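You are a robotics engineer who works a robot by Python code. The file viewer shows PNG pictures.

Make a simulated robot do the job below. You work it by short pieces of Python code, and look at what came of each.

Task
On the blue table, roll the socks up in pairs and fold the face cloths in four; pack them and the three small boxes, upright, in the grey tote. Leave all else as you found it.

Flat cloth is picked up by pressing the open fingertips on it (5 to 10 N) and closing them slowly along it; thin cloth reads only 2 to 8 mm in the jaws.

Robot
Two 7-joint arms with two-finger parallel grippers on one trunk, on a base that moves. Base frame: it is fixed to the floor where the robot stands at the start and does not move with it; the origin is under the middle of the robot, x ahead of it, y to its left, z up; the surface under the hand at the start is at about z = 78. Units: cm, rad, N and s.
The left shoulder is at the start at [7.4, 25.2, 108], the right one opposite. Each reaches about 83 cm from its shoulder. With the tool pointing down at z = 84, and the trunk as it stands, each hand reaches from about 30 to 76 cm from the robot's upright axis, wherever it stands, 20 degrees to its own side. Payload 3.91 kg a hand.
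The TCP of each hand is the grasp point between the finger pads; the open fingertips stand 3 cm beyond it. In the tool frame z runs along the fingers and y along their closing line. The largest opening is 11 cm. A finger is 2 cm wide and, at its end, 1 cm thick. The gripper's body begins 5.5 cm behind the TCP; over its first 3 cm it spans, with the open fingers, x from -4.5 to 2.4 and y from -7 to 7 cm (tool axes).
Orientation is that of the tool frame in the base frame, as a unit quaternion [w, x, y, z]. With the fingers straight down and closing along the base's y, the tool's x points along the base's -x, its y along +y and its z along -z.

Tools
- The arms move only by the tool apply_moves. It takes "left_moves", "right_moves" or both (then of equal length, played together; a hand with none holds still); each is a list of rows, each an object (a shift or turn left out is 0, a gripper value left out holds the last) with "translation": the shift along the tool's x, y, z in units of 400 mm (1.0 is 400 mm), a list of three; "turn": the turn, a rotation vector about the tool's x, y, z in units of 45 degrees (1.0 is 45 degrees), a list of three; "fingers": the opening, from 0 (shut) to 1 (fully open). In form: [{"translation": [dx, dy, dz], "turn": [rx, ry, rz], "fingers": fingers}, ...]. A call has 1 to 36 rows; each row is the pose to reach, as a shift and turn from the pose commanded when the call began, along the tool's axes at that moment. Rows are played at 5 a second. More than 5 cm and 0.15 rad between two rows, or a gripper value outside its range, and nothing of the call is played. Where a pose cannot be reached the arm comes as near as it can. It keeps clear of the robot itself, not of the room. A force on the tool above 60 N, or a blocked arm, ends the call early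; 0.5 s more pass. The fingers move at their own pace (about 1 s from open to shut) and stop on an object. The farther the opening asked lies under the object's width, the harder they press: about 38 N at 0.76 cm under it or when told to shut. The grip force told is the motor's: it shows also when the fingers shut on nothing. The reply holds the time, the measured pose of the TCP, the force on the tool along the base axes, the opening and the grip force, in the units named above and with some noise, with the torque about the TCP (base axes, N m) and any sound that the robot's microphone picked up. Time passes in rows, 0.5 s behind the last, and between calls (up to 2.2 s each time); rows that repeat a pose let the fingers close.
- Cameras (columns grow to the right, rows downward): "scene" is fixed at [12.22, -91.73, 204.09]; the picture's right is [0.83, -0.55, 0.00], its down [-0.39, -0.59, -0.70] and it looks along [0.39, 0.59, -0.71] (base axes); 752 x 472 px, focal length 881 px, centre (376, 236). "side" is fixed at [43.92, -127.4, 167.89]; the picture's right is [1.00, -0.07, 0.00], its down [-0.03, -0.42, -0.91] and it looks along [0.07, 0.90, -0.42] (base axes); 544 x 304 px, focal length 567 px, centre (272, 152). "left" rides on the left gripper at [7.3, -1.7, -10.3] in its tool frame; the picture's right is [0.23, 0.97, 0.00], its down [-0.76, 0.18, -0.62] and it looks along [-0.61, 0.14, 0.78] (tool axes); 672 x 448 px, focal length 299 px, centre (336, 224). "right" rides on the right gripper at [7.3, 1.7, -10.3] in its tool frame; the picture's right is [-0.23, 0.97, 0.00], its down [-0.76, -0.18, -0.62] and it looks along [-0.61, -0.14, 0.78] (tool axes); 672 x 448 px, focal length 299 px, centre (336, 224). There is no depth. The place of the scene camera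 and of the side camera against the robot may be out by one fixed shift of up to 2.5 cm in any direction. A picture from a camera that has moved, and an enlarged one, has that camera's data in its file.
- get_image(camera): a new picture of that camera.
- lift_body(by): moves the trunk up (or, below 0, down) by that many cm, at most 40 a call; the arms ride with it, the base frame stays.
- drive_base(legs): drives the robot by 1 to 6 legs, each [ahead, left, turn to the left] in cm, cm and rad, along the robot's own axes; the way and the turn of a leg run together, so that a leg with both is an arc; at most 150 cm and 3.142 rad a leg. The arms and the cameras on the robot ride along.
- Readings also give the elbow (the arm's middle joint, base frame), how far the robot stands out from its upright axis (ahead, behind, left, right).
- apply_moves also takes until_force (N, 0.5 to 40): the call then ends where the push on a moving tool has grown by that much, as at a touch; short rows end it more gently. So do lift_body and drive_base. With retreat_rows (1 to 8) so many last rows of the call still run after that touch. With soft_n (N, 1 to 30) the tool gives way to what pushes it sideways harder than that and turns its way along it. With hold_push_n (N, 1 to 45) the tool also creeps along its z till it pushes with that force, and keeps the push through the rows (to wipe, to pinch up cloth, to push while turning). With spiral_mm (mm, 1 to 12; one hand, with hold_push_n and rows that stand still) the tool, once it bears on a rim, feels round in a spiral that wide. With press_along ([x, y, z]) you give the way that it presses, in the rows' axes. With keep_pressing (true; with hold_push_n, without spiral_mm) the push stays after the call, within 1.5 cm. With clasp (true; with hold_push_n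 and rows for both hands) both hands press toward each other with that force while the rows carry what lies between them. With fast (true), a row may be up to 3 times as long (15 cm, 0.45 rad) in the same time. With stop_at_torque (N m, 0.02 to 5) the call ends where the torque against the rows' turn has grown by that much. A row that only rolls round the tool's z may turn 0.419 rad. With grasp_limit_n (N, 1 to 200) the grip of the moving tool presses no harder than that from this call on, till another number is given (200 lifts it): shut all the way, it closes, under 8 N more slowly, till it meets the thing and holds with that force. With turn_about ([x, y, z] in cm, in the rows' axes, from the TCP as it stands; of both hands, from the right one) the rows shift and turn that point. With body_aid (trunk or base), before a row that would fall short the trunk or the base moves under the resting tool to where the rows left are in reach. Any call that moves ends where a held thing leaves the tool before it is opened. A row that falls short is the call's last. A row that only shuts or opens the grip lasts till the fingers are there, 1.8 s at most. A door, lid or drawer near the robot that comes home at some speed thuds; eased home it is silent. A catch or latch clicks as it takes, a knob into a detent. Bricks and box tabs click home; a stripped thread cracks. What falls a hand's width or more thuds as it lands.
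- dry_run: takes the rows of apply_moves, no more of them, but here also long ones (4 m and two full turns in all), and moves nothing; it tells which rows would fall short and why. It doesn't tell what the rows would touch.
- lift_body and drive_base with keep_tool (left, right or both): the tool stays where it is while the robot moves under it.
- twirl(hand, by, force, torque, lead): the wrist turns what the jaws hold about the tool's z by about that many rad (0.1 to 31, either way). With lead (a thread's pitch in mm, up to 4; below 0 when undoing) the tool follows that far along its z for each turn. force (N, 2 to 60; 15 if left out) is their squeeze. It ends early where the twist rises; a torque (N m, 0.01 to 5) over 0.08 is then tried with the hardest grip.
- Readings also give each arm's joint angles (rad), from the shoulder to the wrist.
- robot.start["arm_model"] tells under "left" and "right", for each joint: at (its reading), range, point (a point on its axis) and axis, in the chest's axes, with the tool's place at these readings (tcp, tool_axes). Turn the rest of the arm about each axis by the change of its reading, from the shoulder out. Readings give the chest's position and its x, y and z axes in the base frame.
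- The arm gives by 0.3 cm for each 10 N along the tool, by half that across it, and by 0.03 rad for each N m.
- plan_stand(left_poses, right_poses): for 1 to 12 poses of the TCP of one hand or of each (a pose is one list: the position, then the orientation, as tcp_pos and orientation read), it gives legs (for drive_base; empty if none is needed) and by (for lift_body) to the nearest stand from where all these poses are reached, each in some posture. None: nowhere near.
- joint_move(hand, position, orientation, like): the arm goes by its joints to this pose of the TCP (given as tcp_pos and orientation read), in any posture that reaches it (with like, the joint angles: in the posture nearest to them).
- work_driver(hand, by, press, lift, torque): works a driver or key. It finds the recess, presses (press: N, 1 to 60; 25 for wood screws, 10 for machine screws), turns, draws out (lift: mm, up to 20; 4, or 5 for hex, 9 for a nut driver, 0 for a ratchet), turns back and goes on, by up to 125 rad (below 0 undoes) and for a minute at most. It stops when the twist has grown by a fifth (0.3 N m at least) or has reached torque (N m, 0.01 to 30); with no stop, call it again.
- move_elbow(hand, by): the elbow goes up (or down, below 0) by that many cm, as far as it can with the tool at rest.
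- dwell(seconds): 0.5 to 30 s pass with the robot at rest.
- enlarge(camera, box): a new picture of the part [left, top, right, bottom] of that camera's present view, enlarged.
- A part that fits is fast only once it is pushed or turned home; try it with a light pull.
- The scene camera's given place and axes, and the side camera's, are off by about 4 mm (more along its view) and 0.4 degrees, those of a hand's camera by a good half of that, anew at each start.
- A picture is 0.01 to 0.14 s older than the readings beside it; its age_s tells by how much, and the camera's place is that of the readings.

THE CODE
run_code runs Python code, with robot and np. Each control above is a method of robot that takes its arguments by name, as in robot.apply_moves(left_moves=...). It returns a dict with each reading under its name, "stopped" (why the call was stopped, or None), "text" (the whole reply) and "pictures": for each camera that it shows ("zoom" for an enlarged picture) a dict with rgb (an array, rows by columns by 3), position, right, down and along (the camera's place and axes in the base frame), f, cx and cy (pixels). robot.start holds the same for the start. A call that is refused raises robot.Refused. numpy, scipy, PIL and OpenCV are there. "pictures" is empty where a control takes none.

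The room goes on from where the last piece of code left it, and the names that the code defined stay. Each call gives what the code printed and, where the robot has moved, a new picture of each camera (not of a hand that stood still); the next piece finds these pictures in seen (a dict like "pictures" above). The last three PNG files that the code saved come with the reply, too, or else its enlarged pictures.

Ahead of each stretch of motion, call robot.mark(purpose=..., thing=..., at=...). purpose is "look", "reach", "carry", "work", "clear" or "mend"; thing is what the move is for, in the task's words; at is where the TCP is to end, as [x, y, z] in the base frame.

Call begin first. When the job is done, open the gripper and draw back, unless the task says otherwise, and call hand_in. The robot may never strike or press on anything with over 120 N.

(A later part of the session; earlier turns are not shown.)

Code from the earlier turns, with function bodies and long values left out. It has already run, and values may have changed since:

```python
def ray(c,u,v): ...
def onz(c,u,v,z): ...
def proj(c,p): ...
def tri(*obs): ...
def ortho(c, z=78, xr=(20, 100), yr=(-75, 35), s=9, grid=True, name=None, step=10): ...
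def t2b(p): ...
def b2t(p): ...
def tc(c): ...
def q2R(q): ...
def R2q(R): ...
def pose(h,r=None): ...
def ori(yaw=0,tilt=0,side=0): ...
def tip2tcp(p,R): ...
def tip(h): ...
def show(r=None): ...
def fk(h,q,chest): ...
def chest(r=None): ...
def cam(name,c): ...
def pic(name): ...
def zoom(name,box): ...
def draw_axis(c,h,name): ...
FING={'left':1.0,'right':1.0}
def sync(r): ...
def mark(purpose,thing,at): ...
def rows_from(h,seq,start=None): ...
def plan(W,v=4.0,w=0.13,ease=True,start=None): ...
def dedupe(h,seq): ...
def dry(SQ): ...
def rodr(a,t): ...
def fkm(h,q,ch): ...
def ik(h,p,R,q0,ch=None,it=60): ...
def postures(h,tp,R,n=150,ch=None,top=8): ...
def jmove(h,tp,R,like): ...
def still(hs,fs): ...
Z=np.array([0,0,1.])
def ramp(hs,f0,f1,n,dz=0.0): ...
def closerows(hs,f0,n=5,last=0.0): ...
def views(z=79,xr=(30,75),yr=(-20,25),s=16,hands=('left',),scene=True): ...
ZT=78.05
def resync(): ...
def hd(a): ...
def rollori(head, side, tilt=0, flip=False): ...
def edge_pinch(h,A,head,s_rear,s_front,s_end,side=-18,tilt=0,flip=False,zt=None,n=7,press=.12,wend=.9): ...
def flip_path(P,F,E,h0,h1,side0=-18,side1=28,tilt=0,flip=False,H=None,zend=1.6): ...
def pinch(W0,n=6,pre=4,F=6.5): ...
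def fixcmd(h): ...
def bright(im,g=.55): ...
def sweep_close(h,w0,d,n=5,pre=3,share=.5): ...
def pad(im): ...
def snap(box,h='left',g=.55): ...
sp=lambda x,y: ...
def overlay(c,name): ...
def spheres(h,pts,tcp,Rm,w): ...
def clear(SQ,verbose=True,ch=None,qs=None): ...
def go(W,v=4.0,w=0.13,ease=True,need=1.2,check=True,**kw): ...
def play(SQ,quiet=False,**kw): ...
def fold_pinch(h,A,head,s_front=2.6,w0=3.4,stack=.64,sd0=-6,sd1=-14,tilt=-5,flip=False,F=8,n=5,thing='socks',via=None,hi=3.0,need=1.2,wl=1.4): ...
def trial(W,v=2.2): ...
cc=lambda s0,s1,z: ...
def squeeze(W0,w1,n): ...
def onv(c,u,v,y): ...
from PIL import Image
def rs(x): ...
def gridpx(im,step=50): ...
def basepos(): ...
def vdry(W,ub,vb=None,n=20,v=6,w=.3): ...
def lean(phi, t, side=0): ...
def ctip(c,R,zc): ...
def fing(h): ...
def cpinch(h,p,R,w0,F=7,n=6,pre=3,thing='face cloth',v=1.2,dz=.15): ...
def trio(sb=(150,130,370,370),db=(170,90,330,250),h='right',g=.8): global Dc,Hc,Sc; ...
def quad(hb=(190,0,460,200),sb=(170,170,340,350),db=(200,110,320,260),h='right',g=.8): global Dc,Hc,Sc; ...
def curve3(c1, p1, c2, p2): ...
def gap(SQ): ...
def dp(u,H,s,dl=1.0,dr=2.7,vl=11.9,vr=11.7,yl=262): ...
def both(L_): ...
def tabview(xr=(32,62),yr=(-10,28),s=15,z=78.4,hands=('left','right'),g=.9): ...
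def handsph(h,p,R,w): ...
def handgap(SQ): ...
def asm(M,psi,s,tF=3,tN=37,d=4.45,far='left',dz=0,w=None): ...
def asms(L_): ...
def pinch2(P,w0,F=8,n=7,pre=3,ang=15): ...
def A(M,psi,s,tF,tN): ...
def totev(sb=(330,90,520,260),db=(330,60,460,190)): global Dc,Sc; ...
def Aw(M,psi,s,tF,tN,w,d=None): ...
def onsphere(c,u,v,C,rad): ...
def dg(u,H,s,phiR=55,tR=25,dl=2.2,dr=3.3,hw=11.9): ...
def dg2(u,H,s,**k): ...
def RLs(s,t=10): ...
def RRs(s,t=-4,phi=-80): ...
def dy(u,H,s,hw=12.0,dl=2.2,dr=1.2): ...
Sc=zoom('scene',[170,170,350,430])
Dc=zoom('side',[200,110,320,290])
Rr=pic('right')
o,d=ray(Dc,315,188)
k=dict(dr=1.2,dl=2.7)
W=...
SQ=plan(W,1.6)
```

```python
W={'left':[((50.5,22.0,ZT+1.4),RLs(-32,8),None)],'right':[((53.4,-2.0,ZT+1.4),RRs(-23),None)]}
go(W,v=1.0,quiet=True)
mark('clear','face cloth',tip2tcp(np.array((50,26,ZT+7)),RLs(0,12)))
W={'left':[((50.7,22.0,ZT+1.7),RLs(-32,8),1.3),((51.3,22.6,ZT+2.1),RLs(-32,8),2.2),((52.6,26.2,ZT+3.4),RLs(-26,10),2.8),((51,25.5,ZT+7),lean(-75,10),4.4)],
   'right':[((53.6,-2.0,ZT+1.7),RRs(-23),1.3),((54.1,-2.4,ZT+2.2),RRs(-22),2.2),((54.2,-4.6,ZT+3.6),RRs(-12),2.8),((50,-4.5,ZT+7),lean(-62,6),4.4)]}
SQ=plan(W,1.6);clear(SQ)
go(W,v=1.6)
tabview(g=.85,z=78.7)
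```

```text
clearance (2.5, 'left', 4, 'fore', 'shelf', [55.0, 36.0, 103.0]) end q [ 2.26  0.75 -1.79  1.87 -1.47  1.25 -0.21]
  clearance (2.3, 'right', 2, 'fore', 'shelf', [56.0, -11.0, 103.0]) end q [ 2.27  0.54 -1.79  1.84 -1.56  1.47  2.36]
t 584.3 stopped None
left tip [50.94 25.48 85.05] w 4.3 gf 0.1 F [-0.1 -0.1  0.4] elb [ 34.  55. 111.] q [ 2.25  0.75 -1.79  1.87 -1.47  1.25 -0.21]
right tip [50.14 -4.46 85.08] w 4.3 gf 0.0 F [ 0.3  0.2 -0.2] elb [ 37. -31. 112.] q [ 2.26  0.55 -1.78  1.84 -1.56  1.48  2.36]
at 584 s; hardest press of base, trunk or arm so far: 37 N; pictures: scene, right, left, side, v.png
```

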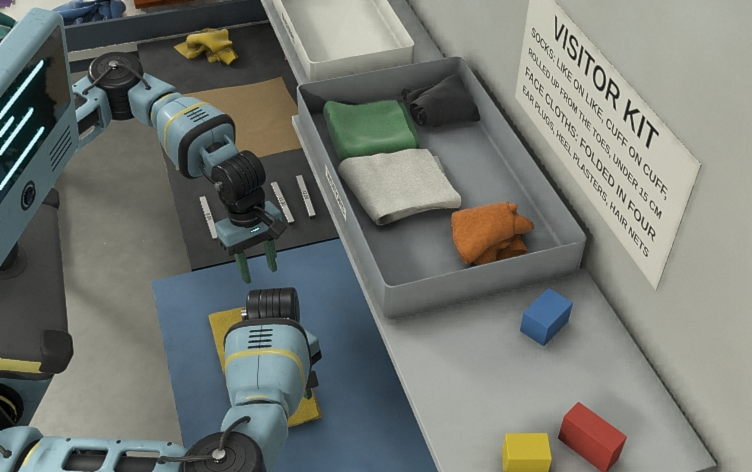

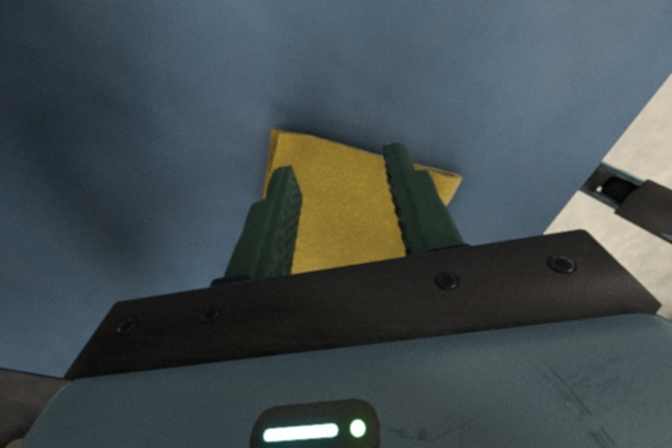

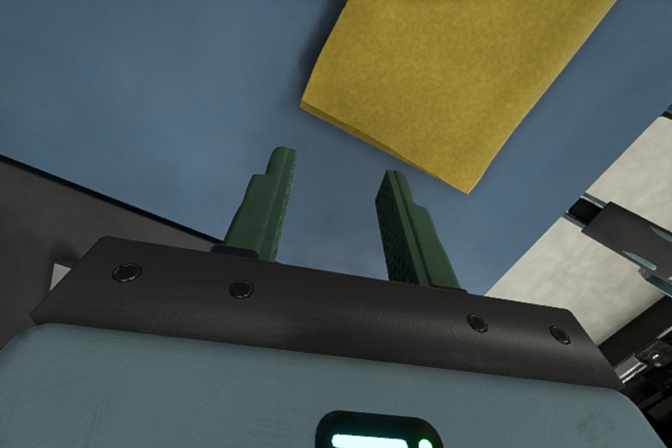

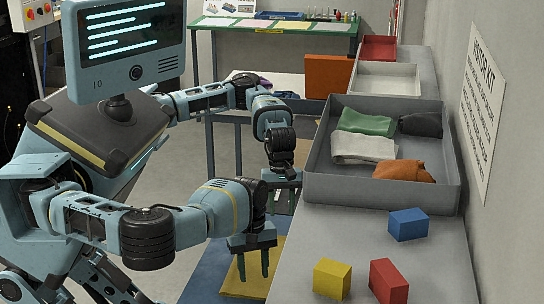

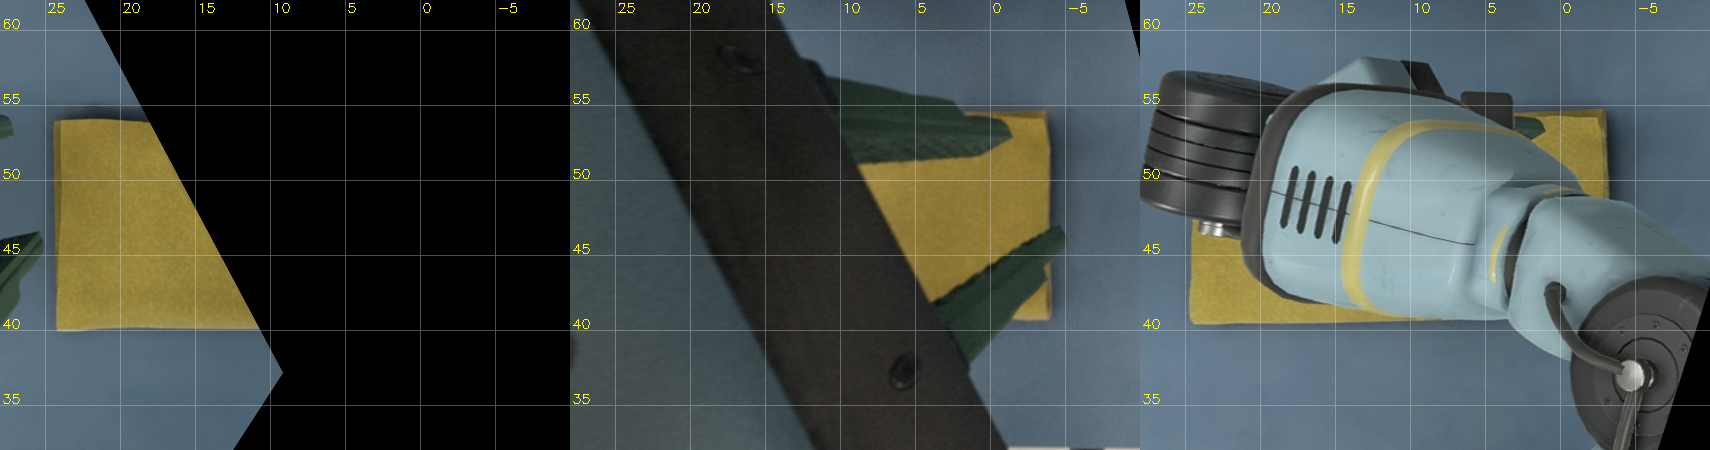

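```python
import inspect
print(tip('left'),tip('right'),basepos(),FING)
```

```text
[50.94427192 25.47955633 85.04618646] [50.14498509 -4.46393048 85.07585514] (array([0.11733079, 9.42816172]), np.float64(-0.4720013817153763)) {'left': 0.4, 'right': 0.4}
at 584 s; hardest press of base, trunk or arm so far: 37 N; pictures: none, as the robot has not moved
```

```python
tabview(z=78.7); totev()
```

```text
at 584 s; hardest press of base, trunk or arm so far: 37 N; pictures: v.png, b.png, c.png
```

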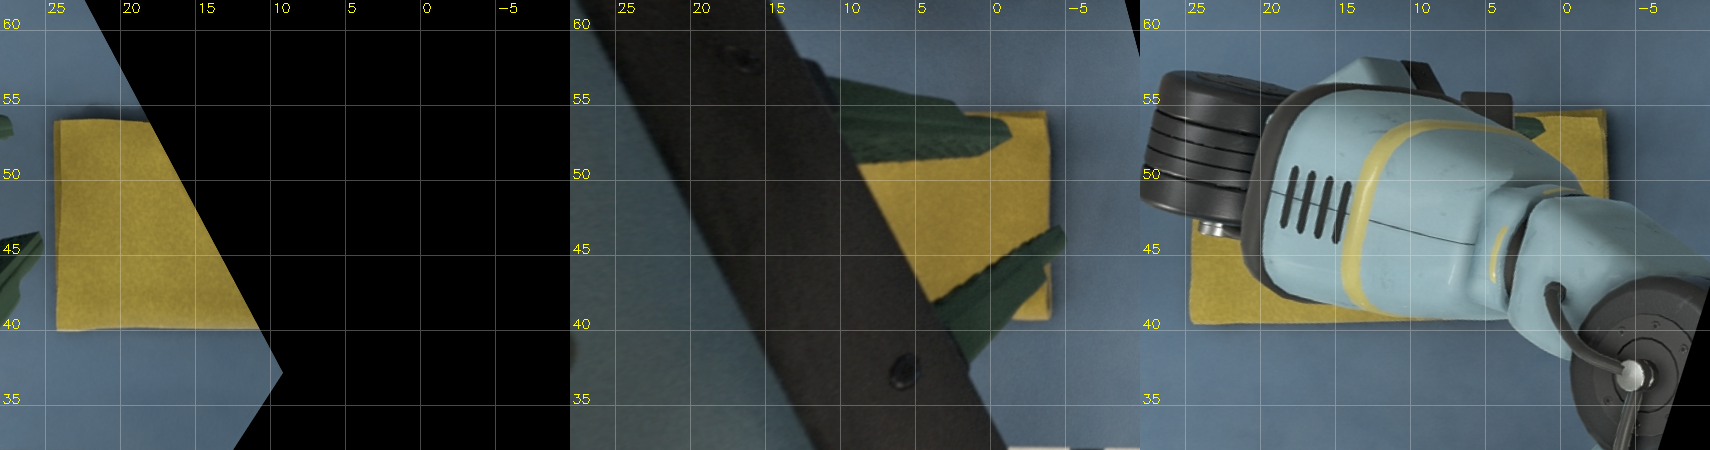

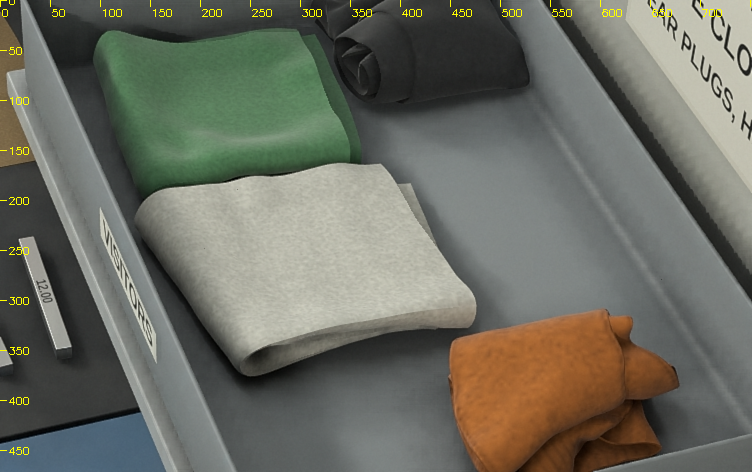

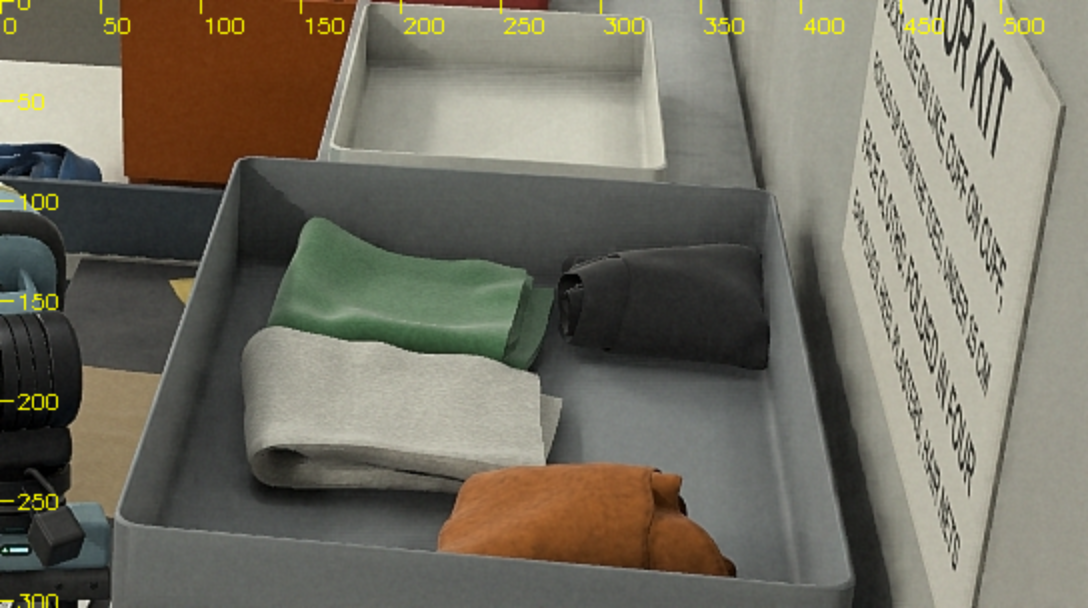

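```python
w0=4.8;psi=1.0
RF=lean(psi,3);RN=lean(psi,37)
pF=np.array([52.2,9.15,ZT+.72]);pN=np.array([42.9,9.15,ZT+1.28])
W={'left':[((52,15,84),lean(-30,5),w0),(pF+Z*2.5,RF,w0)],'right':[((44,2,84),lean(-25,24),w0),(pN+Z*2.5,RN,w0)]}
SQ=plan(W);print(handgap(SQ));clear(SQ);dry(SQ)
```

```text
[15.3 12.9 11.3  7.6  4.3  2.1  1.8  3.5  3.7  4.2  4.   3.9]
  clearance (6.4, 'left', 8, 'fore', 'shelf', [49.0, 20.0, 107.0]) end q [ 2.22  0.17 -1.85  1.51 -1.5   1.31  1.35]
  clearance (7.9, 'right', 11, 'body', 'table', [34.0, 6.0, 86.0]) end q [ 2.3   0.11 -2.01  2.21 -2.23  1.48  2.21]
12 rows: every row is in reach
at 584 s; hardest press of base, trunk or arm so far: 37 N; pictures: scene, side
```

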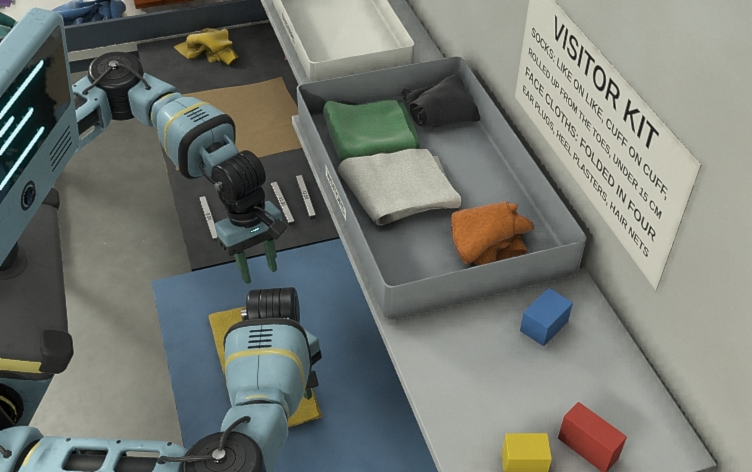

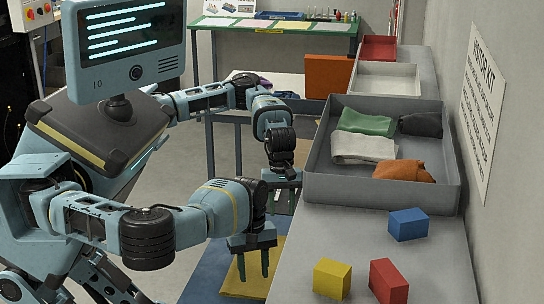

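```python
W={'left':[((52.3,16,84),lean(-30,4),w0),(pF+Z*2.5,RF,w0)],'right':[((43,1,84),lean(-22,30),w0),(pN+Z*2.5,RN,w0)]}
SQ=plan(W);g=handgap(SQ);print(g)
assert g.min()>2.5
mark('reach','yellow face cloth',tip2tcp(pF,RF))
r=go(W)
tabview(z=78.7)
```

```text
[15.6 14.  12.6  9.3  6.8  5.2  4.9  5.4  5.5  5.   4.2  3.9]
t 587.0 stopped None
left tip [52.04  9.13 81.25] w 4.79 gf 0.0 F [-0.2 -0.1  0.3] elb [ 41.  37. 110.] q [ 2.21  0.17 -1.84  1.52 -1.51  1.32  1.35]
right tip [42.99  9.19 81.78] w 4.83 gf 0.1 F [0.3 0.4 0.1] elb [ 40. -17. 113.] q [ 2.3   0.11 -2.02  2.2  -2.24  1.48  2.22]
at 587 s; hardest press of base, trunk or arm so far: 37 N; pictures: scene, right, left, side, v.png
```

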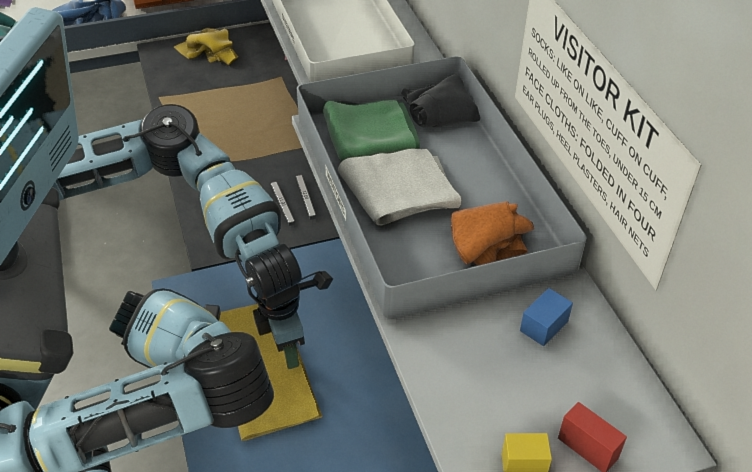

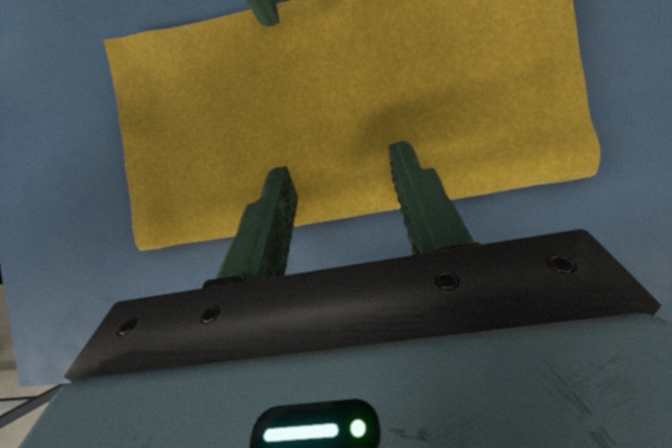

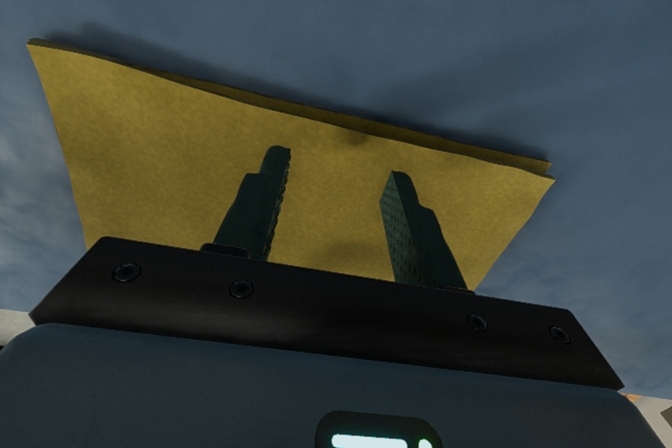

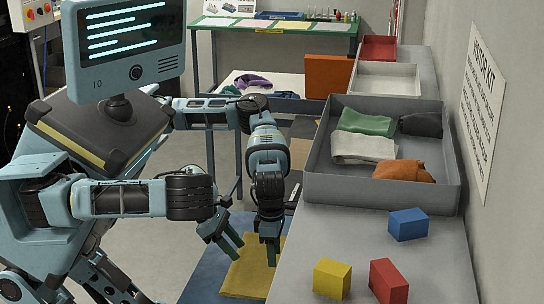

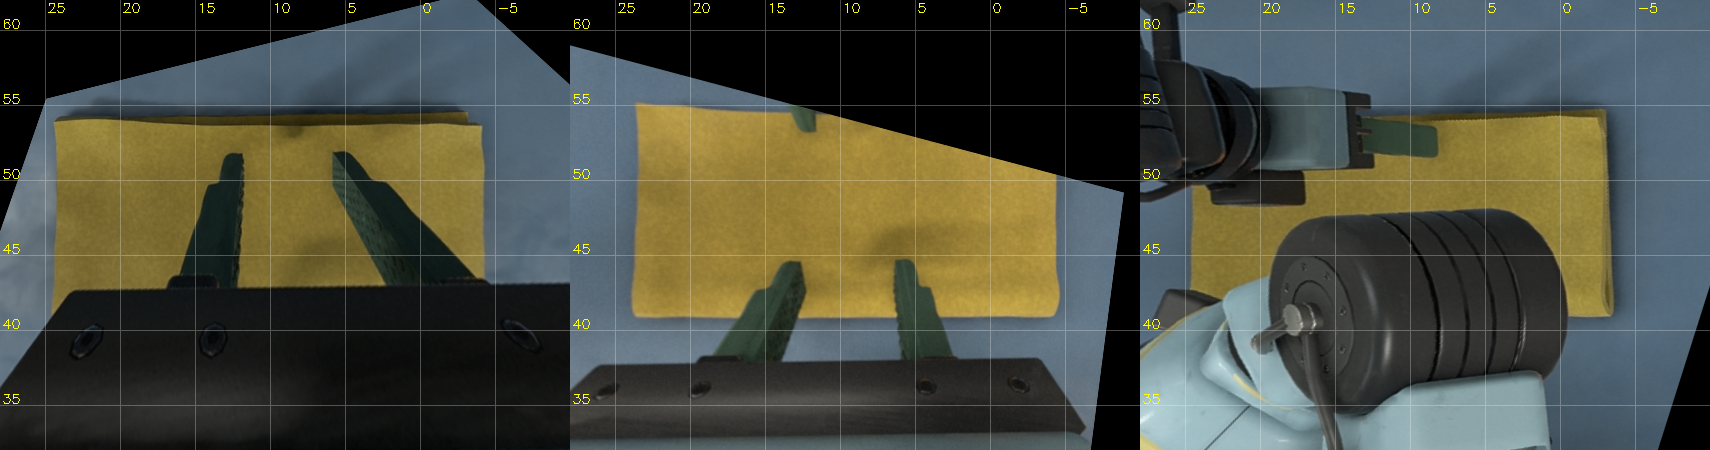

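```python
pF=np.array([51.9,8.9,ZT+.72]);pN=np.array([43.2,8.9,ZT+1.28])
mark('reach','yellow face cloth',tip2tcp(pF,RF))
r=pinch2({'left':pF,'right':pN},4.8)
d_=np.linalg.norm((tip('left')-tip('right'))[:2])/2;print(d_,tip('left'),tip('right'))
```

```text
t 592.6 stopped None
left tip [51.66  8.86 78.62] w 0.88 gf 27.6 F [ 0.  -0.5  8.1] elb [ 41.  37. 109.] q [ 2.16  0.16 -1.86  1.51 -1.55  1.28  1.37]
right tip [43.59  8.96 78.94] w 0.84 gf 29.3 F [ 0.7 -0.2  9.3] elb [ 41. -17. 111.] q [ 2.24  0.1  -2.07  2.17 -2.33  1.46  2.22]
4.037821710692537 [51.66451871  8.85665433 78.62396742] [43.5895576   8.96162906 78.94304563]
at 593 s; hardest press of base, trunk or arm so far: 37 N; pictures: scene, right, left, side
```

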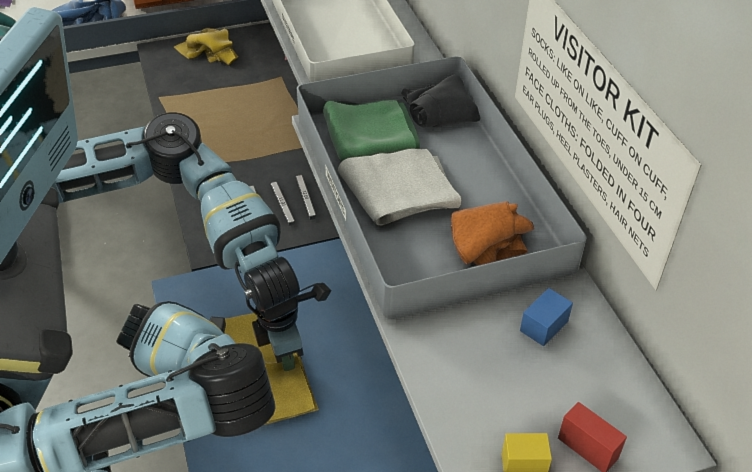

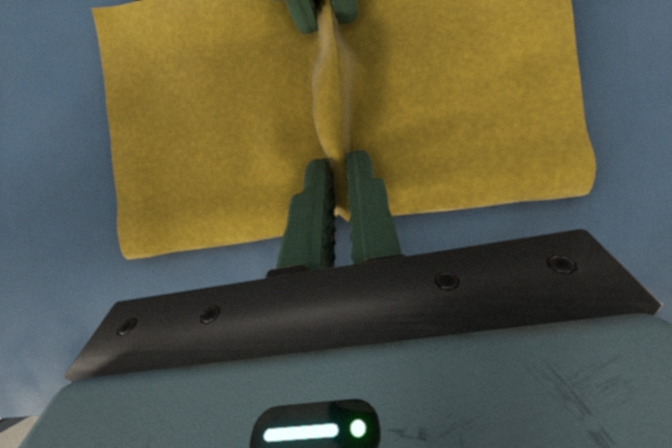

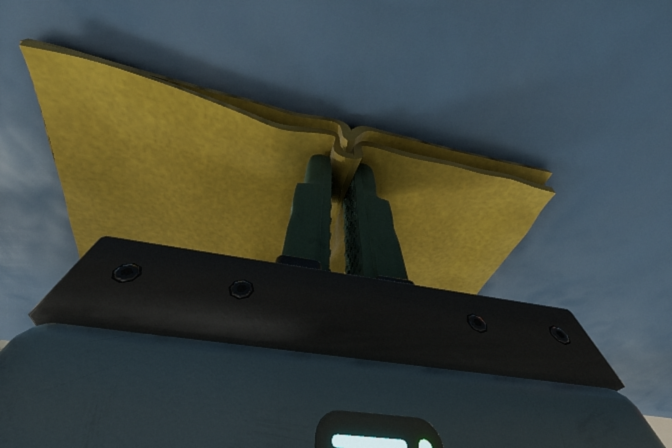

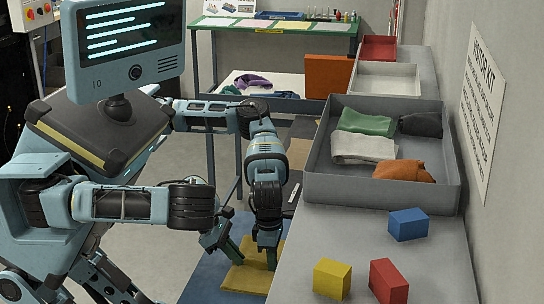

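```python
d_=4.1
W=asms([A((47.4,8.9,83.5),1,0,3,37),A((45,9,93),8,0,1,37),A((44.7,11.2,105),42,3,-3,34),A((46.5,11.4,118),75,12,-6,31),A((48,11.4,127),86,23,-7,30),A((49.5,11.4,134.8),90,33,-8,29)])
SQ=plan(W,3.2);print(handgap(SQ));clear(SQ);print(len(SQ['left']))
n=len(SQ['left']);idx=np.unique(np.linspace(0,n-1,min(n,36)).round().astype(int))
print(robot.dry_run(**{h+'_moves':rows_from(h,[SQ[h][i] for i in idx]) for h in SQ})['text'])
```

```text
[2.7 2.8 3.  3.2 3.3 3.  2.8 2.9 3.2 3.3 3.3 3.2 3.2 3.2 3.2 3.2 3.2 3.1
 3.1 3.1 3.1]
  clearance (3.3, 'left', 5, 'cam', 'shelf', [56.0, 13.0, 108.0]) end q [ 2.97  0.27 -1.35  1.18 -1.34  1.83  2.58]
  clearance (6.5, 'right', 0, 'body', 'table', [35.0, 6.0, 85.0]) end q [ 2.85  0.35 -1.24  1.28 -1.24  1.56 -0.55]
21
every row is in reach
at 593 s; hardest press of base, trunk or arm so far: 37 N; pictures: scene, side
```

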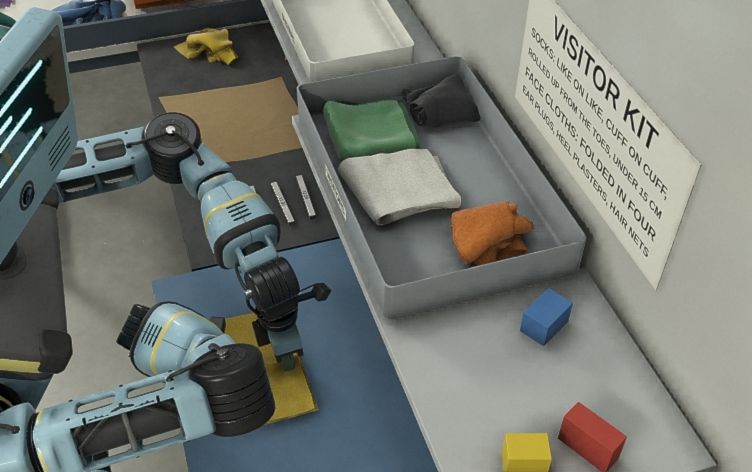

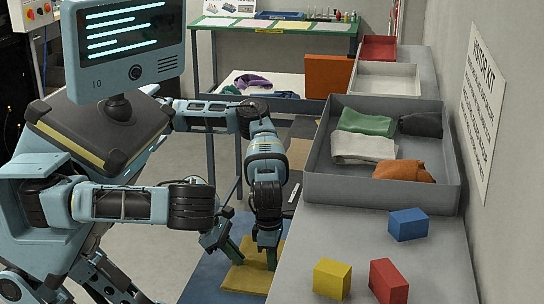

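```python
mark('carry','yellow face cloth',tip2tcp(*W['left'][-1][:2]))
r=go(W,v=3.2,need=2)
zoom('side',[200,60,400,240]);zoom('scene',[150,20,420,300])
```

```text
t 597.3 stopped None
left tip [ 49.7   15.51 134.49] w 0.77 gf 23.4 F [-1.1 -0.6 -0.4] elb [ 29.  41. 133.] q [ 2.96  0.27 -1.34  1.18 -1.35  1.83  2.58]
right tip [ 49.47   7.18 134.82] w 0.7 gf 23.3 F [ 0.1  0.5 -0.6] elb [ 31. -24. 130.] q [ 2.81  0.35 -1.16  1.29 -1.3   1.6  -0.53]
at 599 s; hardest press of base, trunk or arm so far: 37 N; pictures: scene, right, left, side, 944_zoom.png, 945_zoom.png
```

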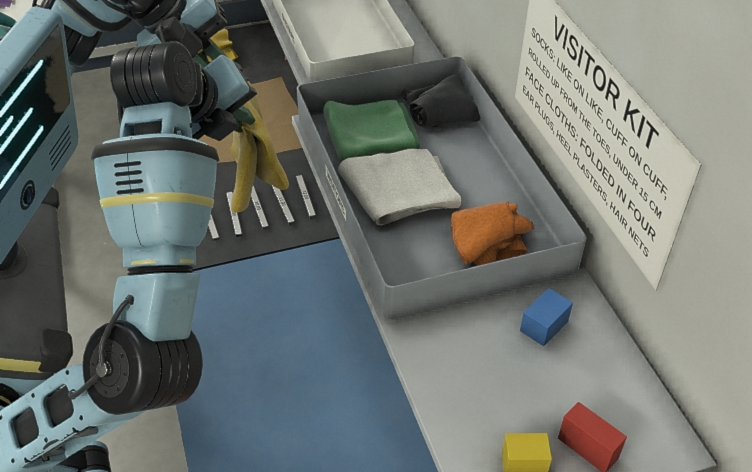

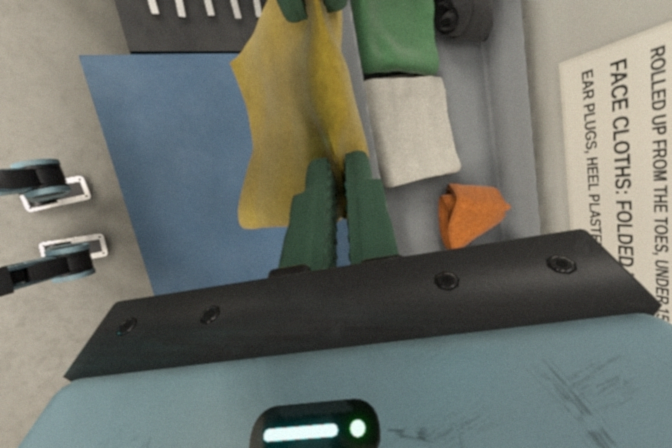

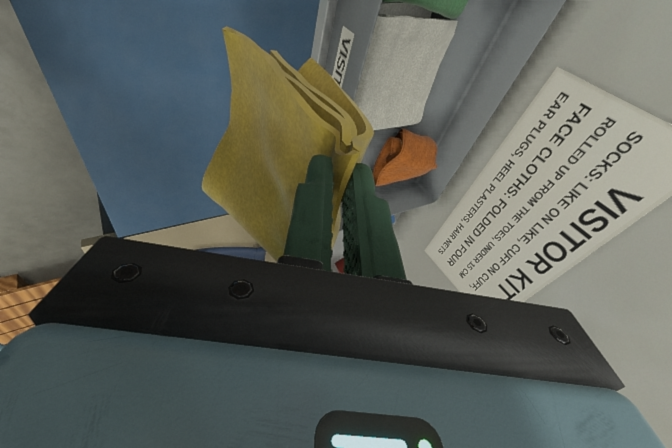

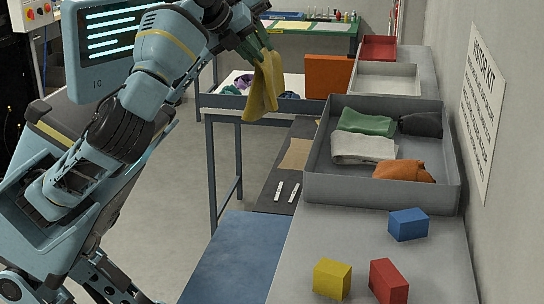

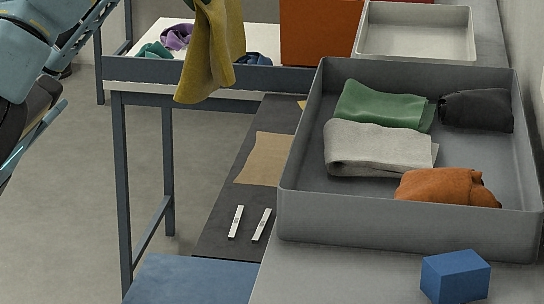

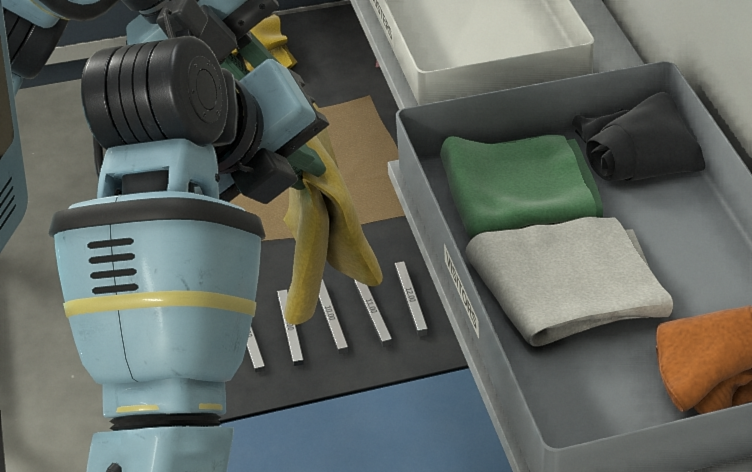

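```python
Wt=asms([A((71,11.4,134),90,42,-8,29),A((80.5,11.4,129.6),90,56,-8,29)])
mark('carry','yellow face cloth',tip2tcp(*Wt['left'][-1][:2]))
r=robot.drive_base(legs=[[12.2,0,0]]);sync(r);print(r['stopped'],basepos(),tip('left'),tip('right'))
SQ=plan(Wt,3.2);print(handgap(SQ));clear(SQ)
r=go(Wt,v=3.2,need=1.5)
totev()
```

```text
None (array([12.27036852,  9.70775753]), np.float64(-0.18552248414996875)) [ 62.0666514   15.47183277 134.39761657] [ 61.83142291   7.17660062 134.74788112]
[3.2 3.2 3.1 3.1 3.1 3.1 3.1 3.1]
  clearance (11.6, 'left', 7, 'body', 'toteF', [70.0, 19.0, 128.0]) end q [ 2.75  0.28 -1.51  1.18 -1.78  1.31  2.47]
  clearance (8.7, 'right', 7, 'fore', 'toteF', [58.0, -13.0, 133.0]) end q [ 2.59  0.31 -1.29  1.17 -1.67  1.13 -0.87]
t 604.2 stopped None
left tip [ 80.38  15.41 129.5 ] w 0.73 gf 22.1 F [-1.4  0.  -0.7] elb [ 47.  41. 126.] q [ 2.67  0.27 -1.37  1.18 -1.89  1.38  2.45]
right tip [ 80.41   7.36 129.76] w 0.66 gf 22.6 F [ 0.1  0.7 -0.1] elb [ 48. -23. 124.] q [ 2.59  0.31 -1.28  1.16 -1.67  1.14 -0.87]
at 606 s; hardest press of base, trunk or arm so far: 37 N; pictures: scene, right, left, side, b.png, c.png
```

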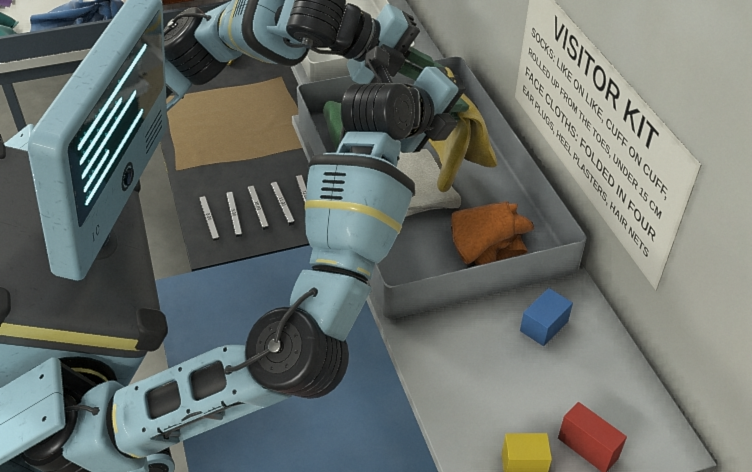

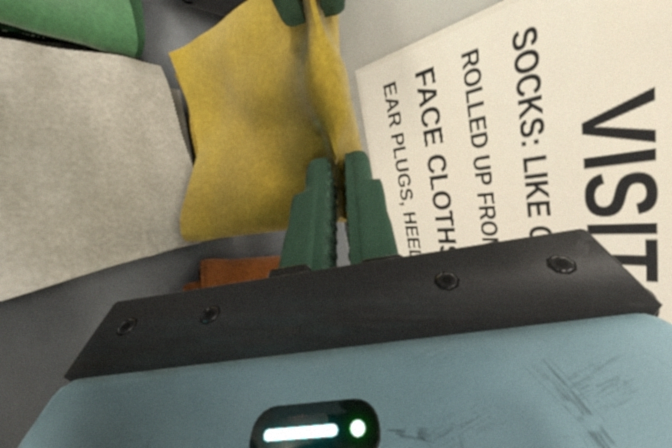

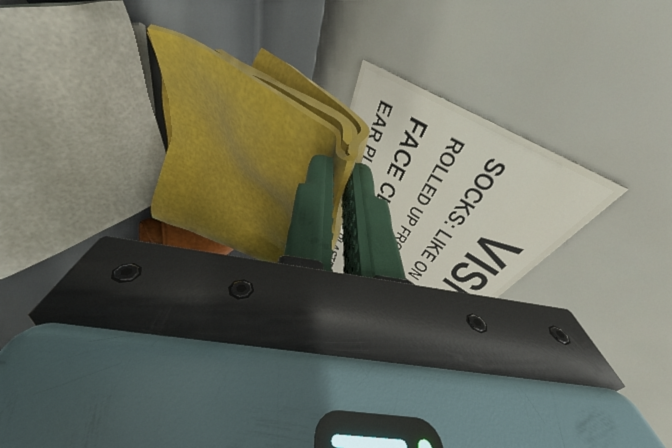

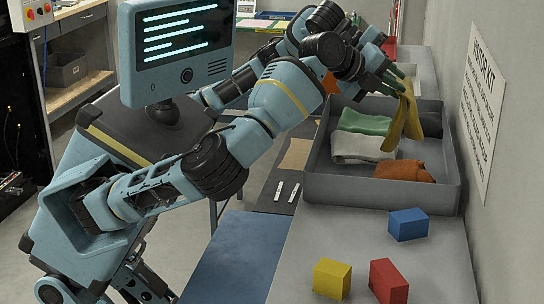

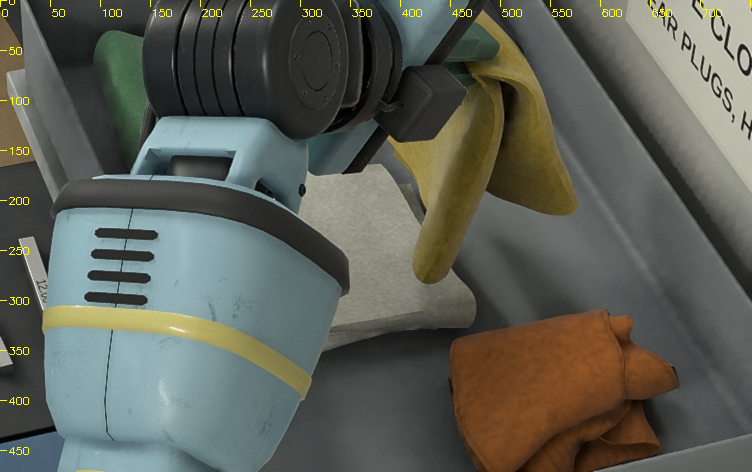

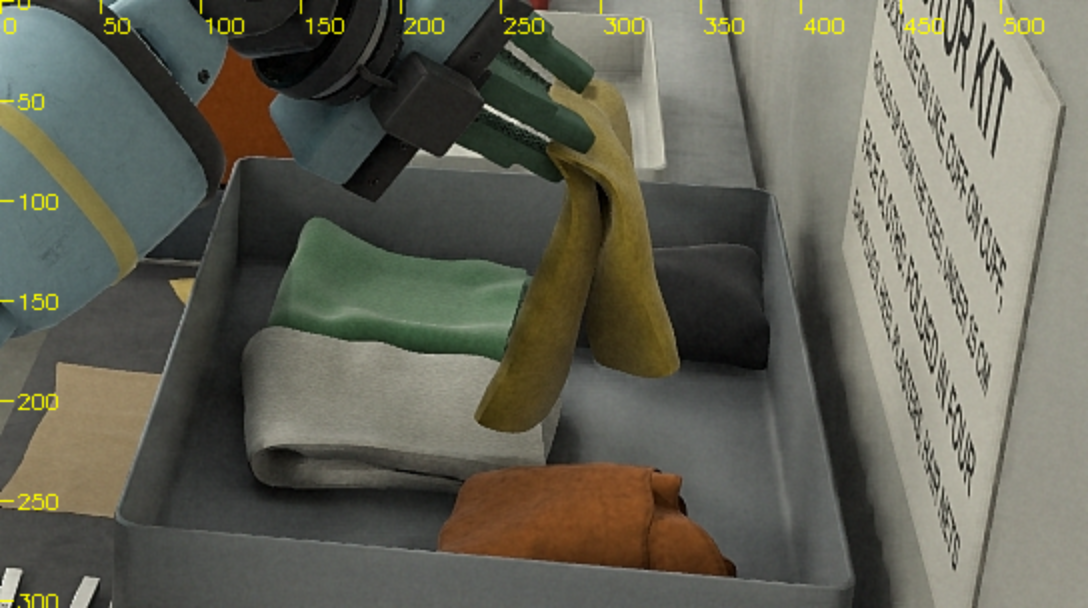

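```python
Lc=pic('left');Rc=pic('right')
print(tri((Sc,428,280),(Dc,243,212)),tri((Sc,577,212),(Dc,339,187)))
print(tri((Lc,148,26),(Rc,170,52)),tri((Lc,152,215),(Rc,183,238)))
print('white TR',tri((Sc,476,305),(Dc,272,232)), 'white TL',tri((Lc,128,2),(Rc,162,66)))
```

```text
(array([ 76.66,   4.26, 117.03]), array([0.16, 0.16])) (array([ 84.65,   3.59, 120.41]), array([0.02, 0.02]))
(array([ 79.41,  18.26, 117.31]), array([0.31, 0.31])) (array([ 76.94,   5.36, 116.99]), array([0.29, 0.29]))
white TR (array([ 79.23,   3.29, 115.58]), array([0.04, 0.04])) white TL (array([ 79.99,  18.48, 114.5 ]), array([0.21, 0.21]))
at 607 s; hardest press of base, trunk or arm so far: 37 N; pictures: none, as the robot has not moved
```

```python
W=asms([A((81.0,11.5,127.5),90,56,-8,29),A((77.5,11.5,126.6),90,52,-8,29),A((73.9,11.5,124.7),90,44,-8,29)])
mark('carry','yellow face cloth',tip2tcp(*W['left'][-1][:2]))
r=go(W,v=1.3,need=1.2)
totev()
```

```text
t 609.0 stopped None
left tip [ 73.83  15.57 124.63] w 0.73 gf 21.8 F [-1.1 -0.1  0. ] elb [ 47.  43. 125.] q [ 2.65  0.34 -1.33  1.39 -1.74  1.57  2.58]
right tip [ 73.82   7.44 124.92] w 0.66 gf 23.1 F [ 0.1  0.7 -0.2] elb [ 48. -26. 123.] q [ 2.57  0.4  -1.27  1.41 -1.58  1.28 -0.66]
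at 609 s; hardest press of base, trunk or arm so far: 37 N; pictures: scene, right, left, side, b.png, c.png
```

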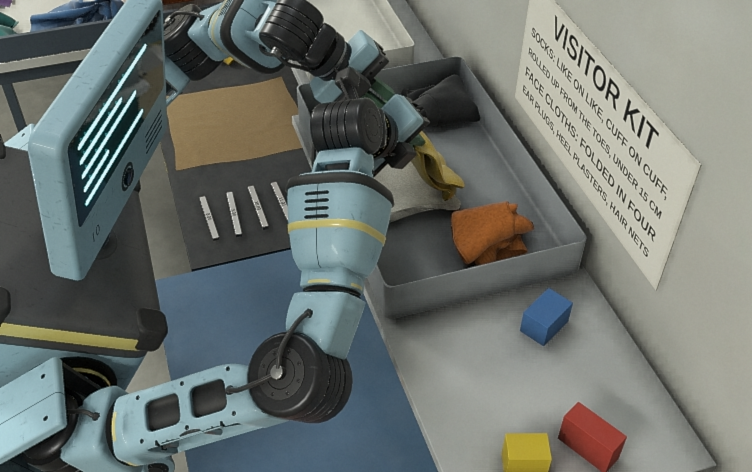

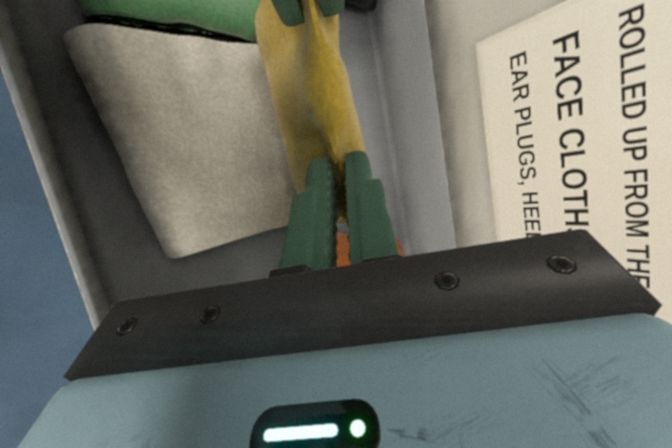

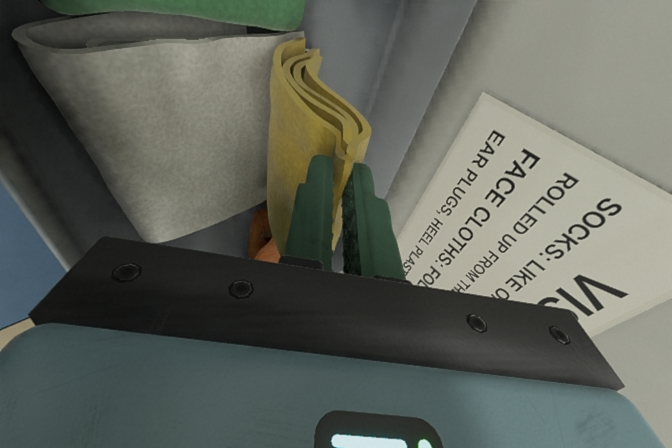

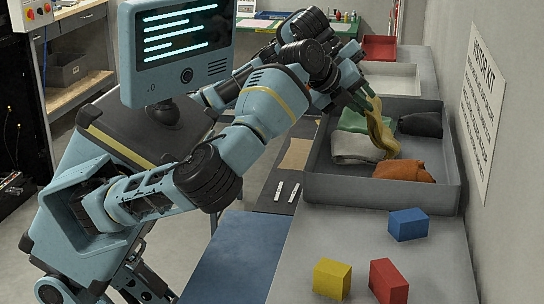

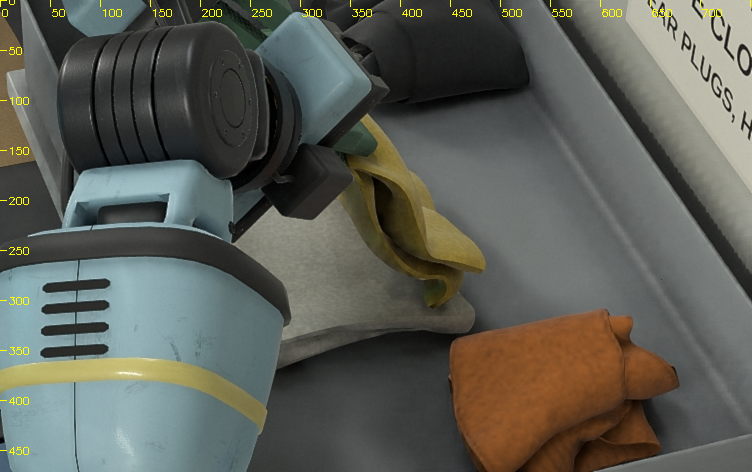

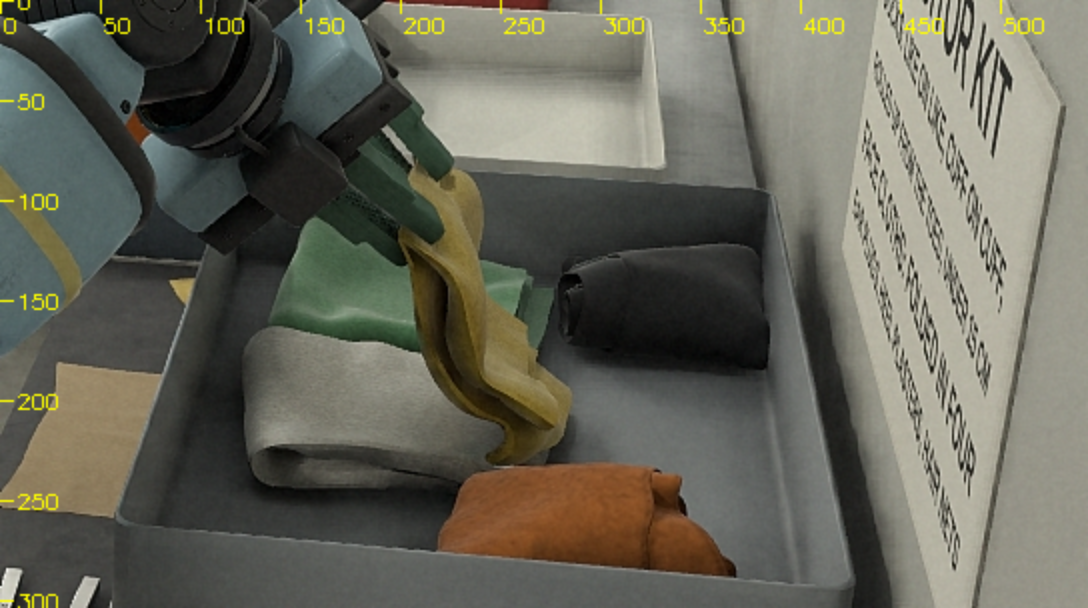

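```python
a=zoom('side',[372,130,412,170]);Image.fromarray(bright(a['rgb'],.8)).save('a.png')
b=zoom('scene',[410,140,490,220]);Image.fromarray(bright(b['rgb'],.8)).save('b.png')
c=zoom('left',[240,10,400,170]);Image.fromarray(bright(c['rgb'],.8)).save('c.png')
```

```text
at 609 s; hardest press of base, trunk or arm so far: 37 N; pictures: a.png, b.png, c.png
```

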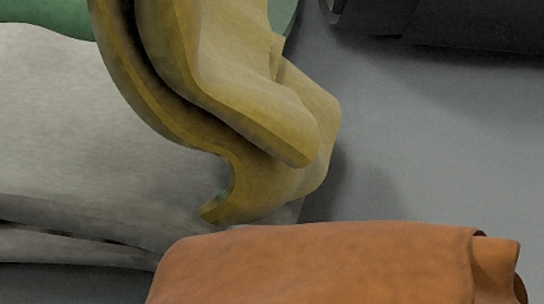

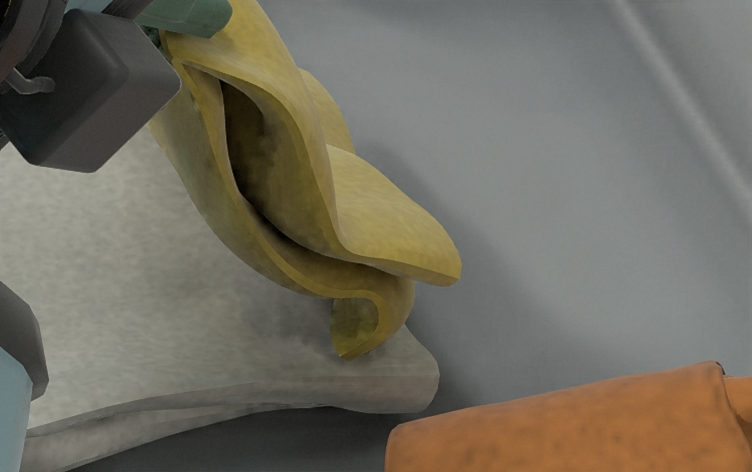

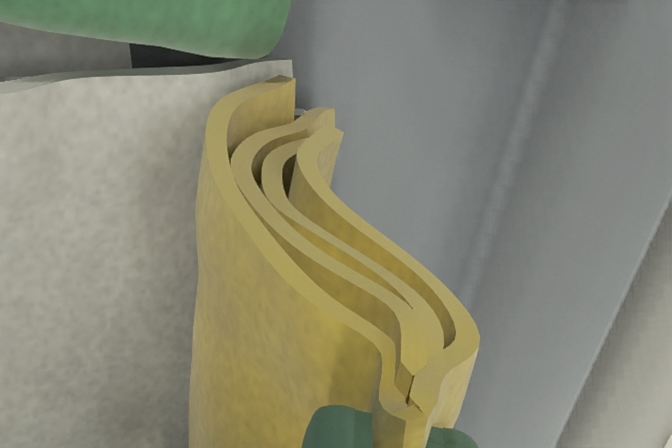

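```python
W=asms([A((75.5,11.6,128.6),90,48,-8,29),A((81,11.7,129.6),90,54,-8,29),A((84.8,11.8,128.4),90,56,-8,29),A((84.8,11.8,126.3),90,56,-8,29)])
mark('mend','yellow face cloth',tip2tcp(*W['left'][-1][:2]))
r=go(W,v=2.0,need=1.2)
totev()
```

```text
t 611.8 stopped None
left tip [ 84.66  15.83 126.25] w 0.73 gf 21.7 F [-1.2 -0.1 -0.5] elb [ 49.  40. 124.] q [ 2.61  0.24 -1.4   1.08 -1.92  1.28  2.39]
right tip [ 84.76   7.71 126.48] w 0.66 gf 22.6 F [ 0.3  0.7 -0.2] elb [ 50. -21. 122.] q [ 2.51  0.25 -1.28  1.03 -1.69  1.07 -0.98]
at 613 s; hardest press of base, trunk or arm so far: 37 N; pictures: scene, right, left, side, b.png, c.png
```

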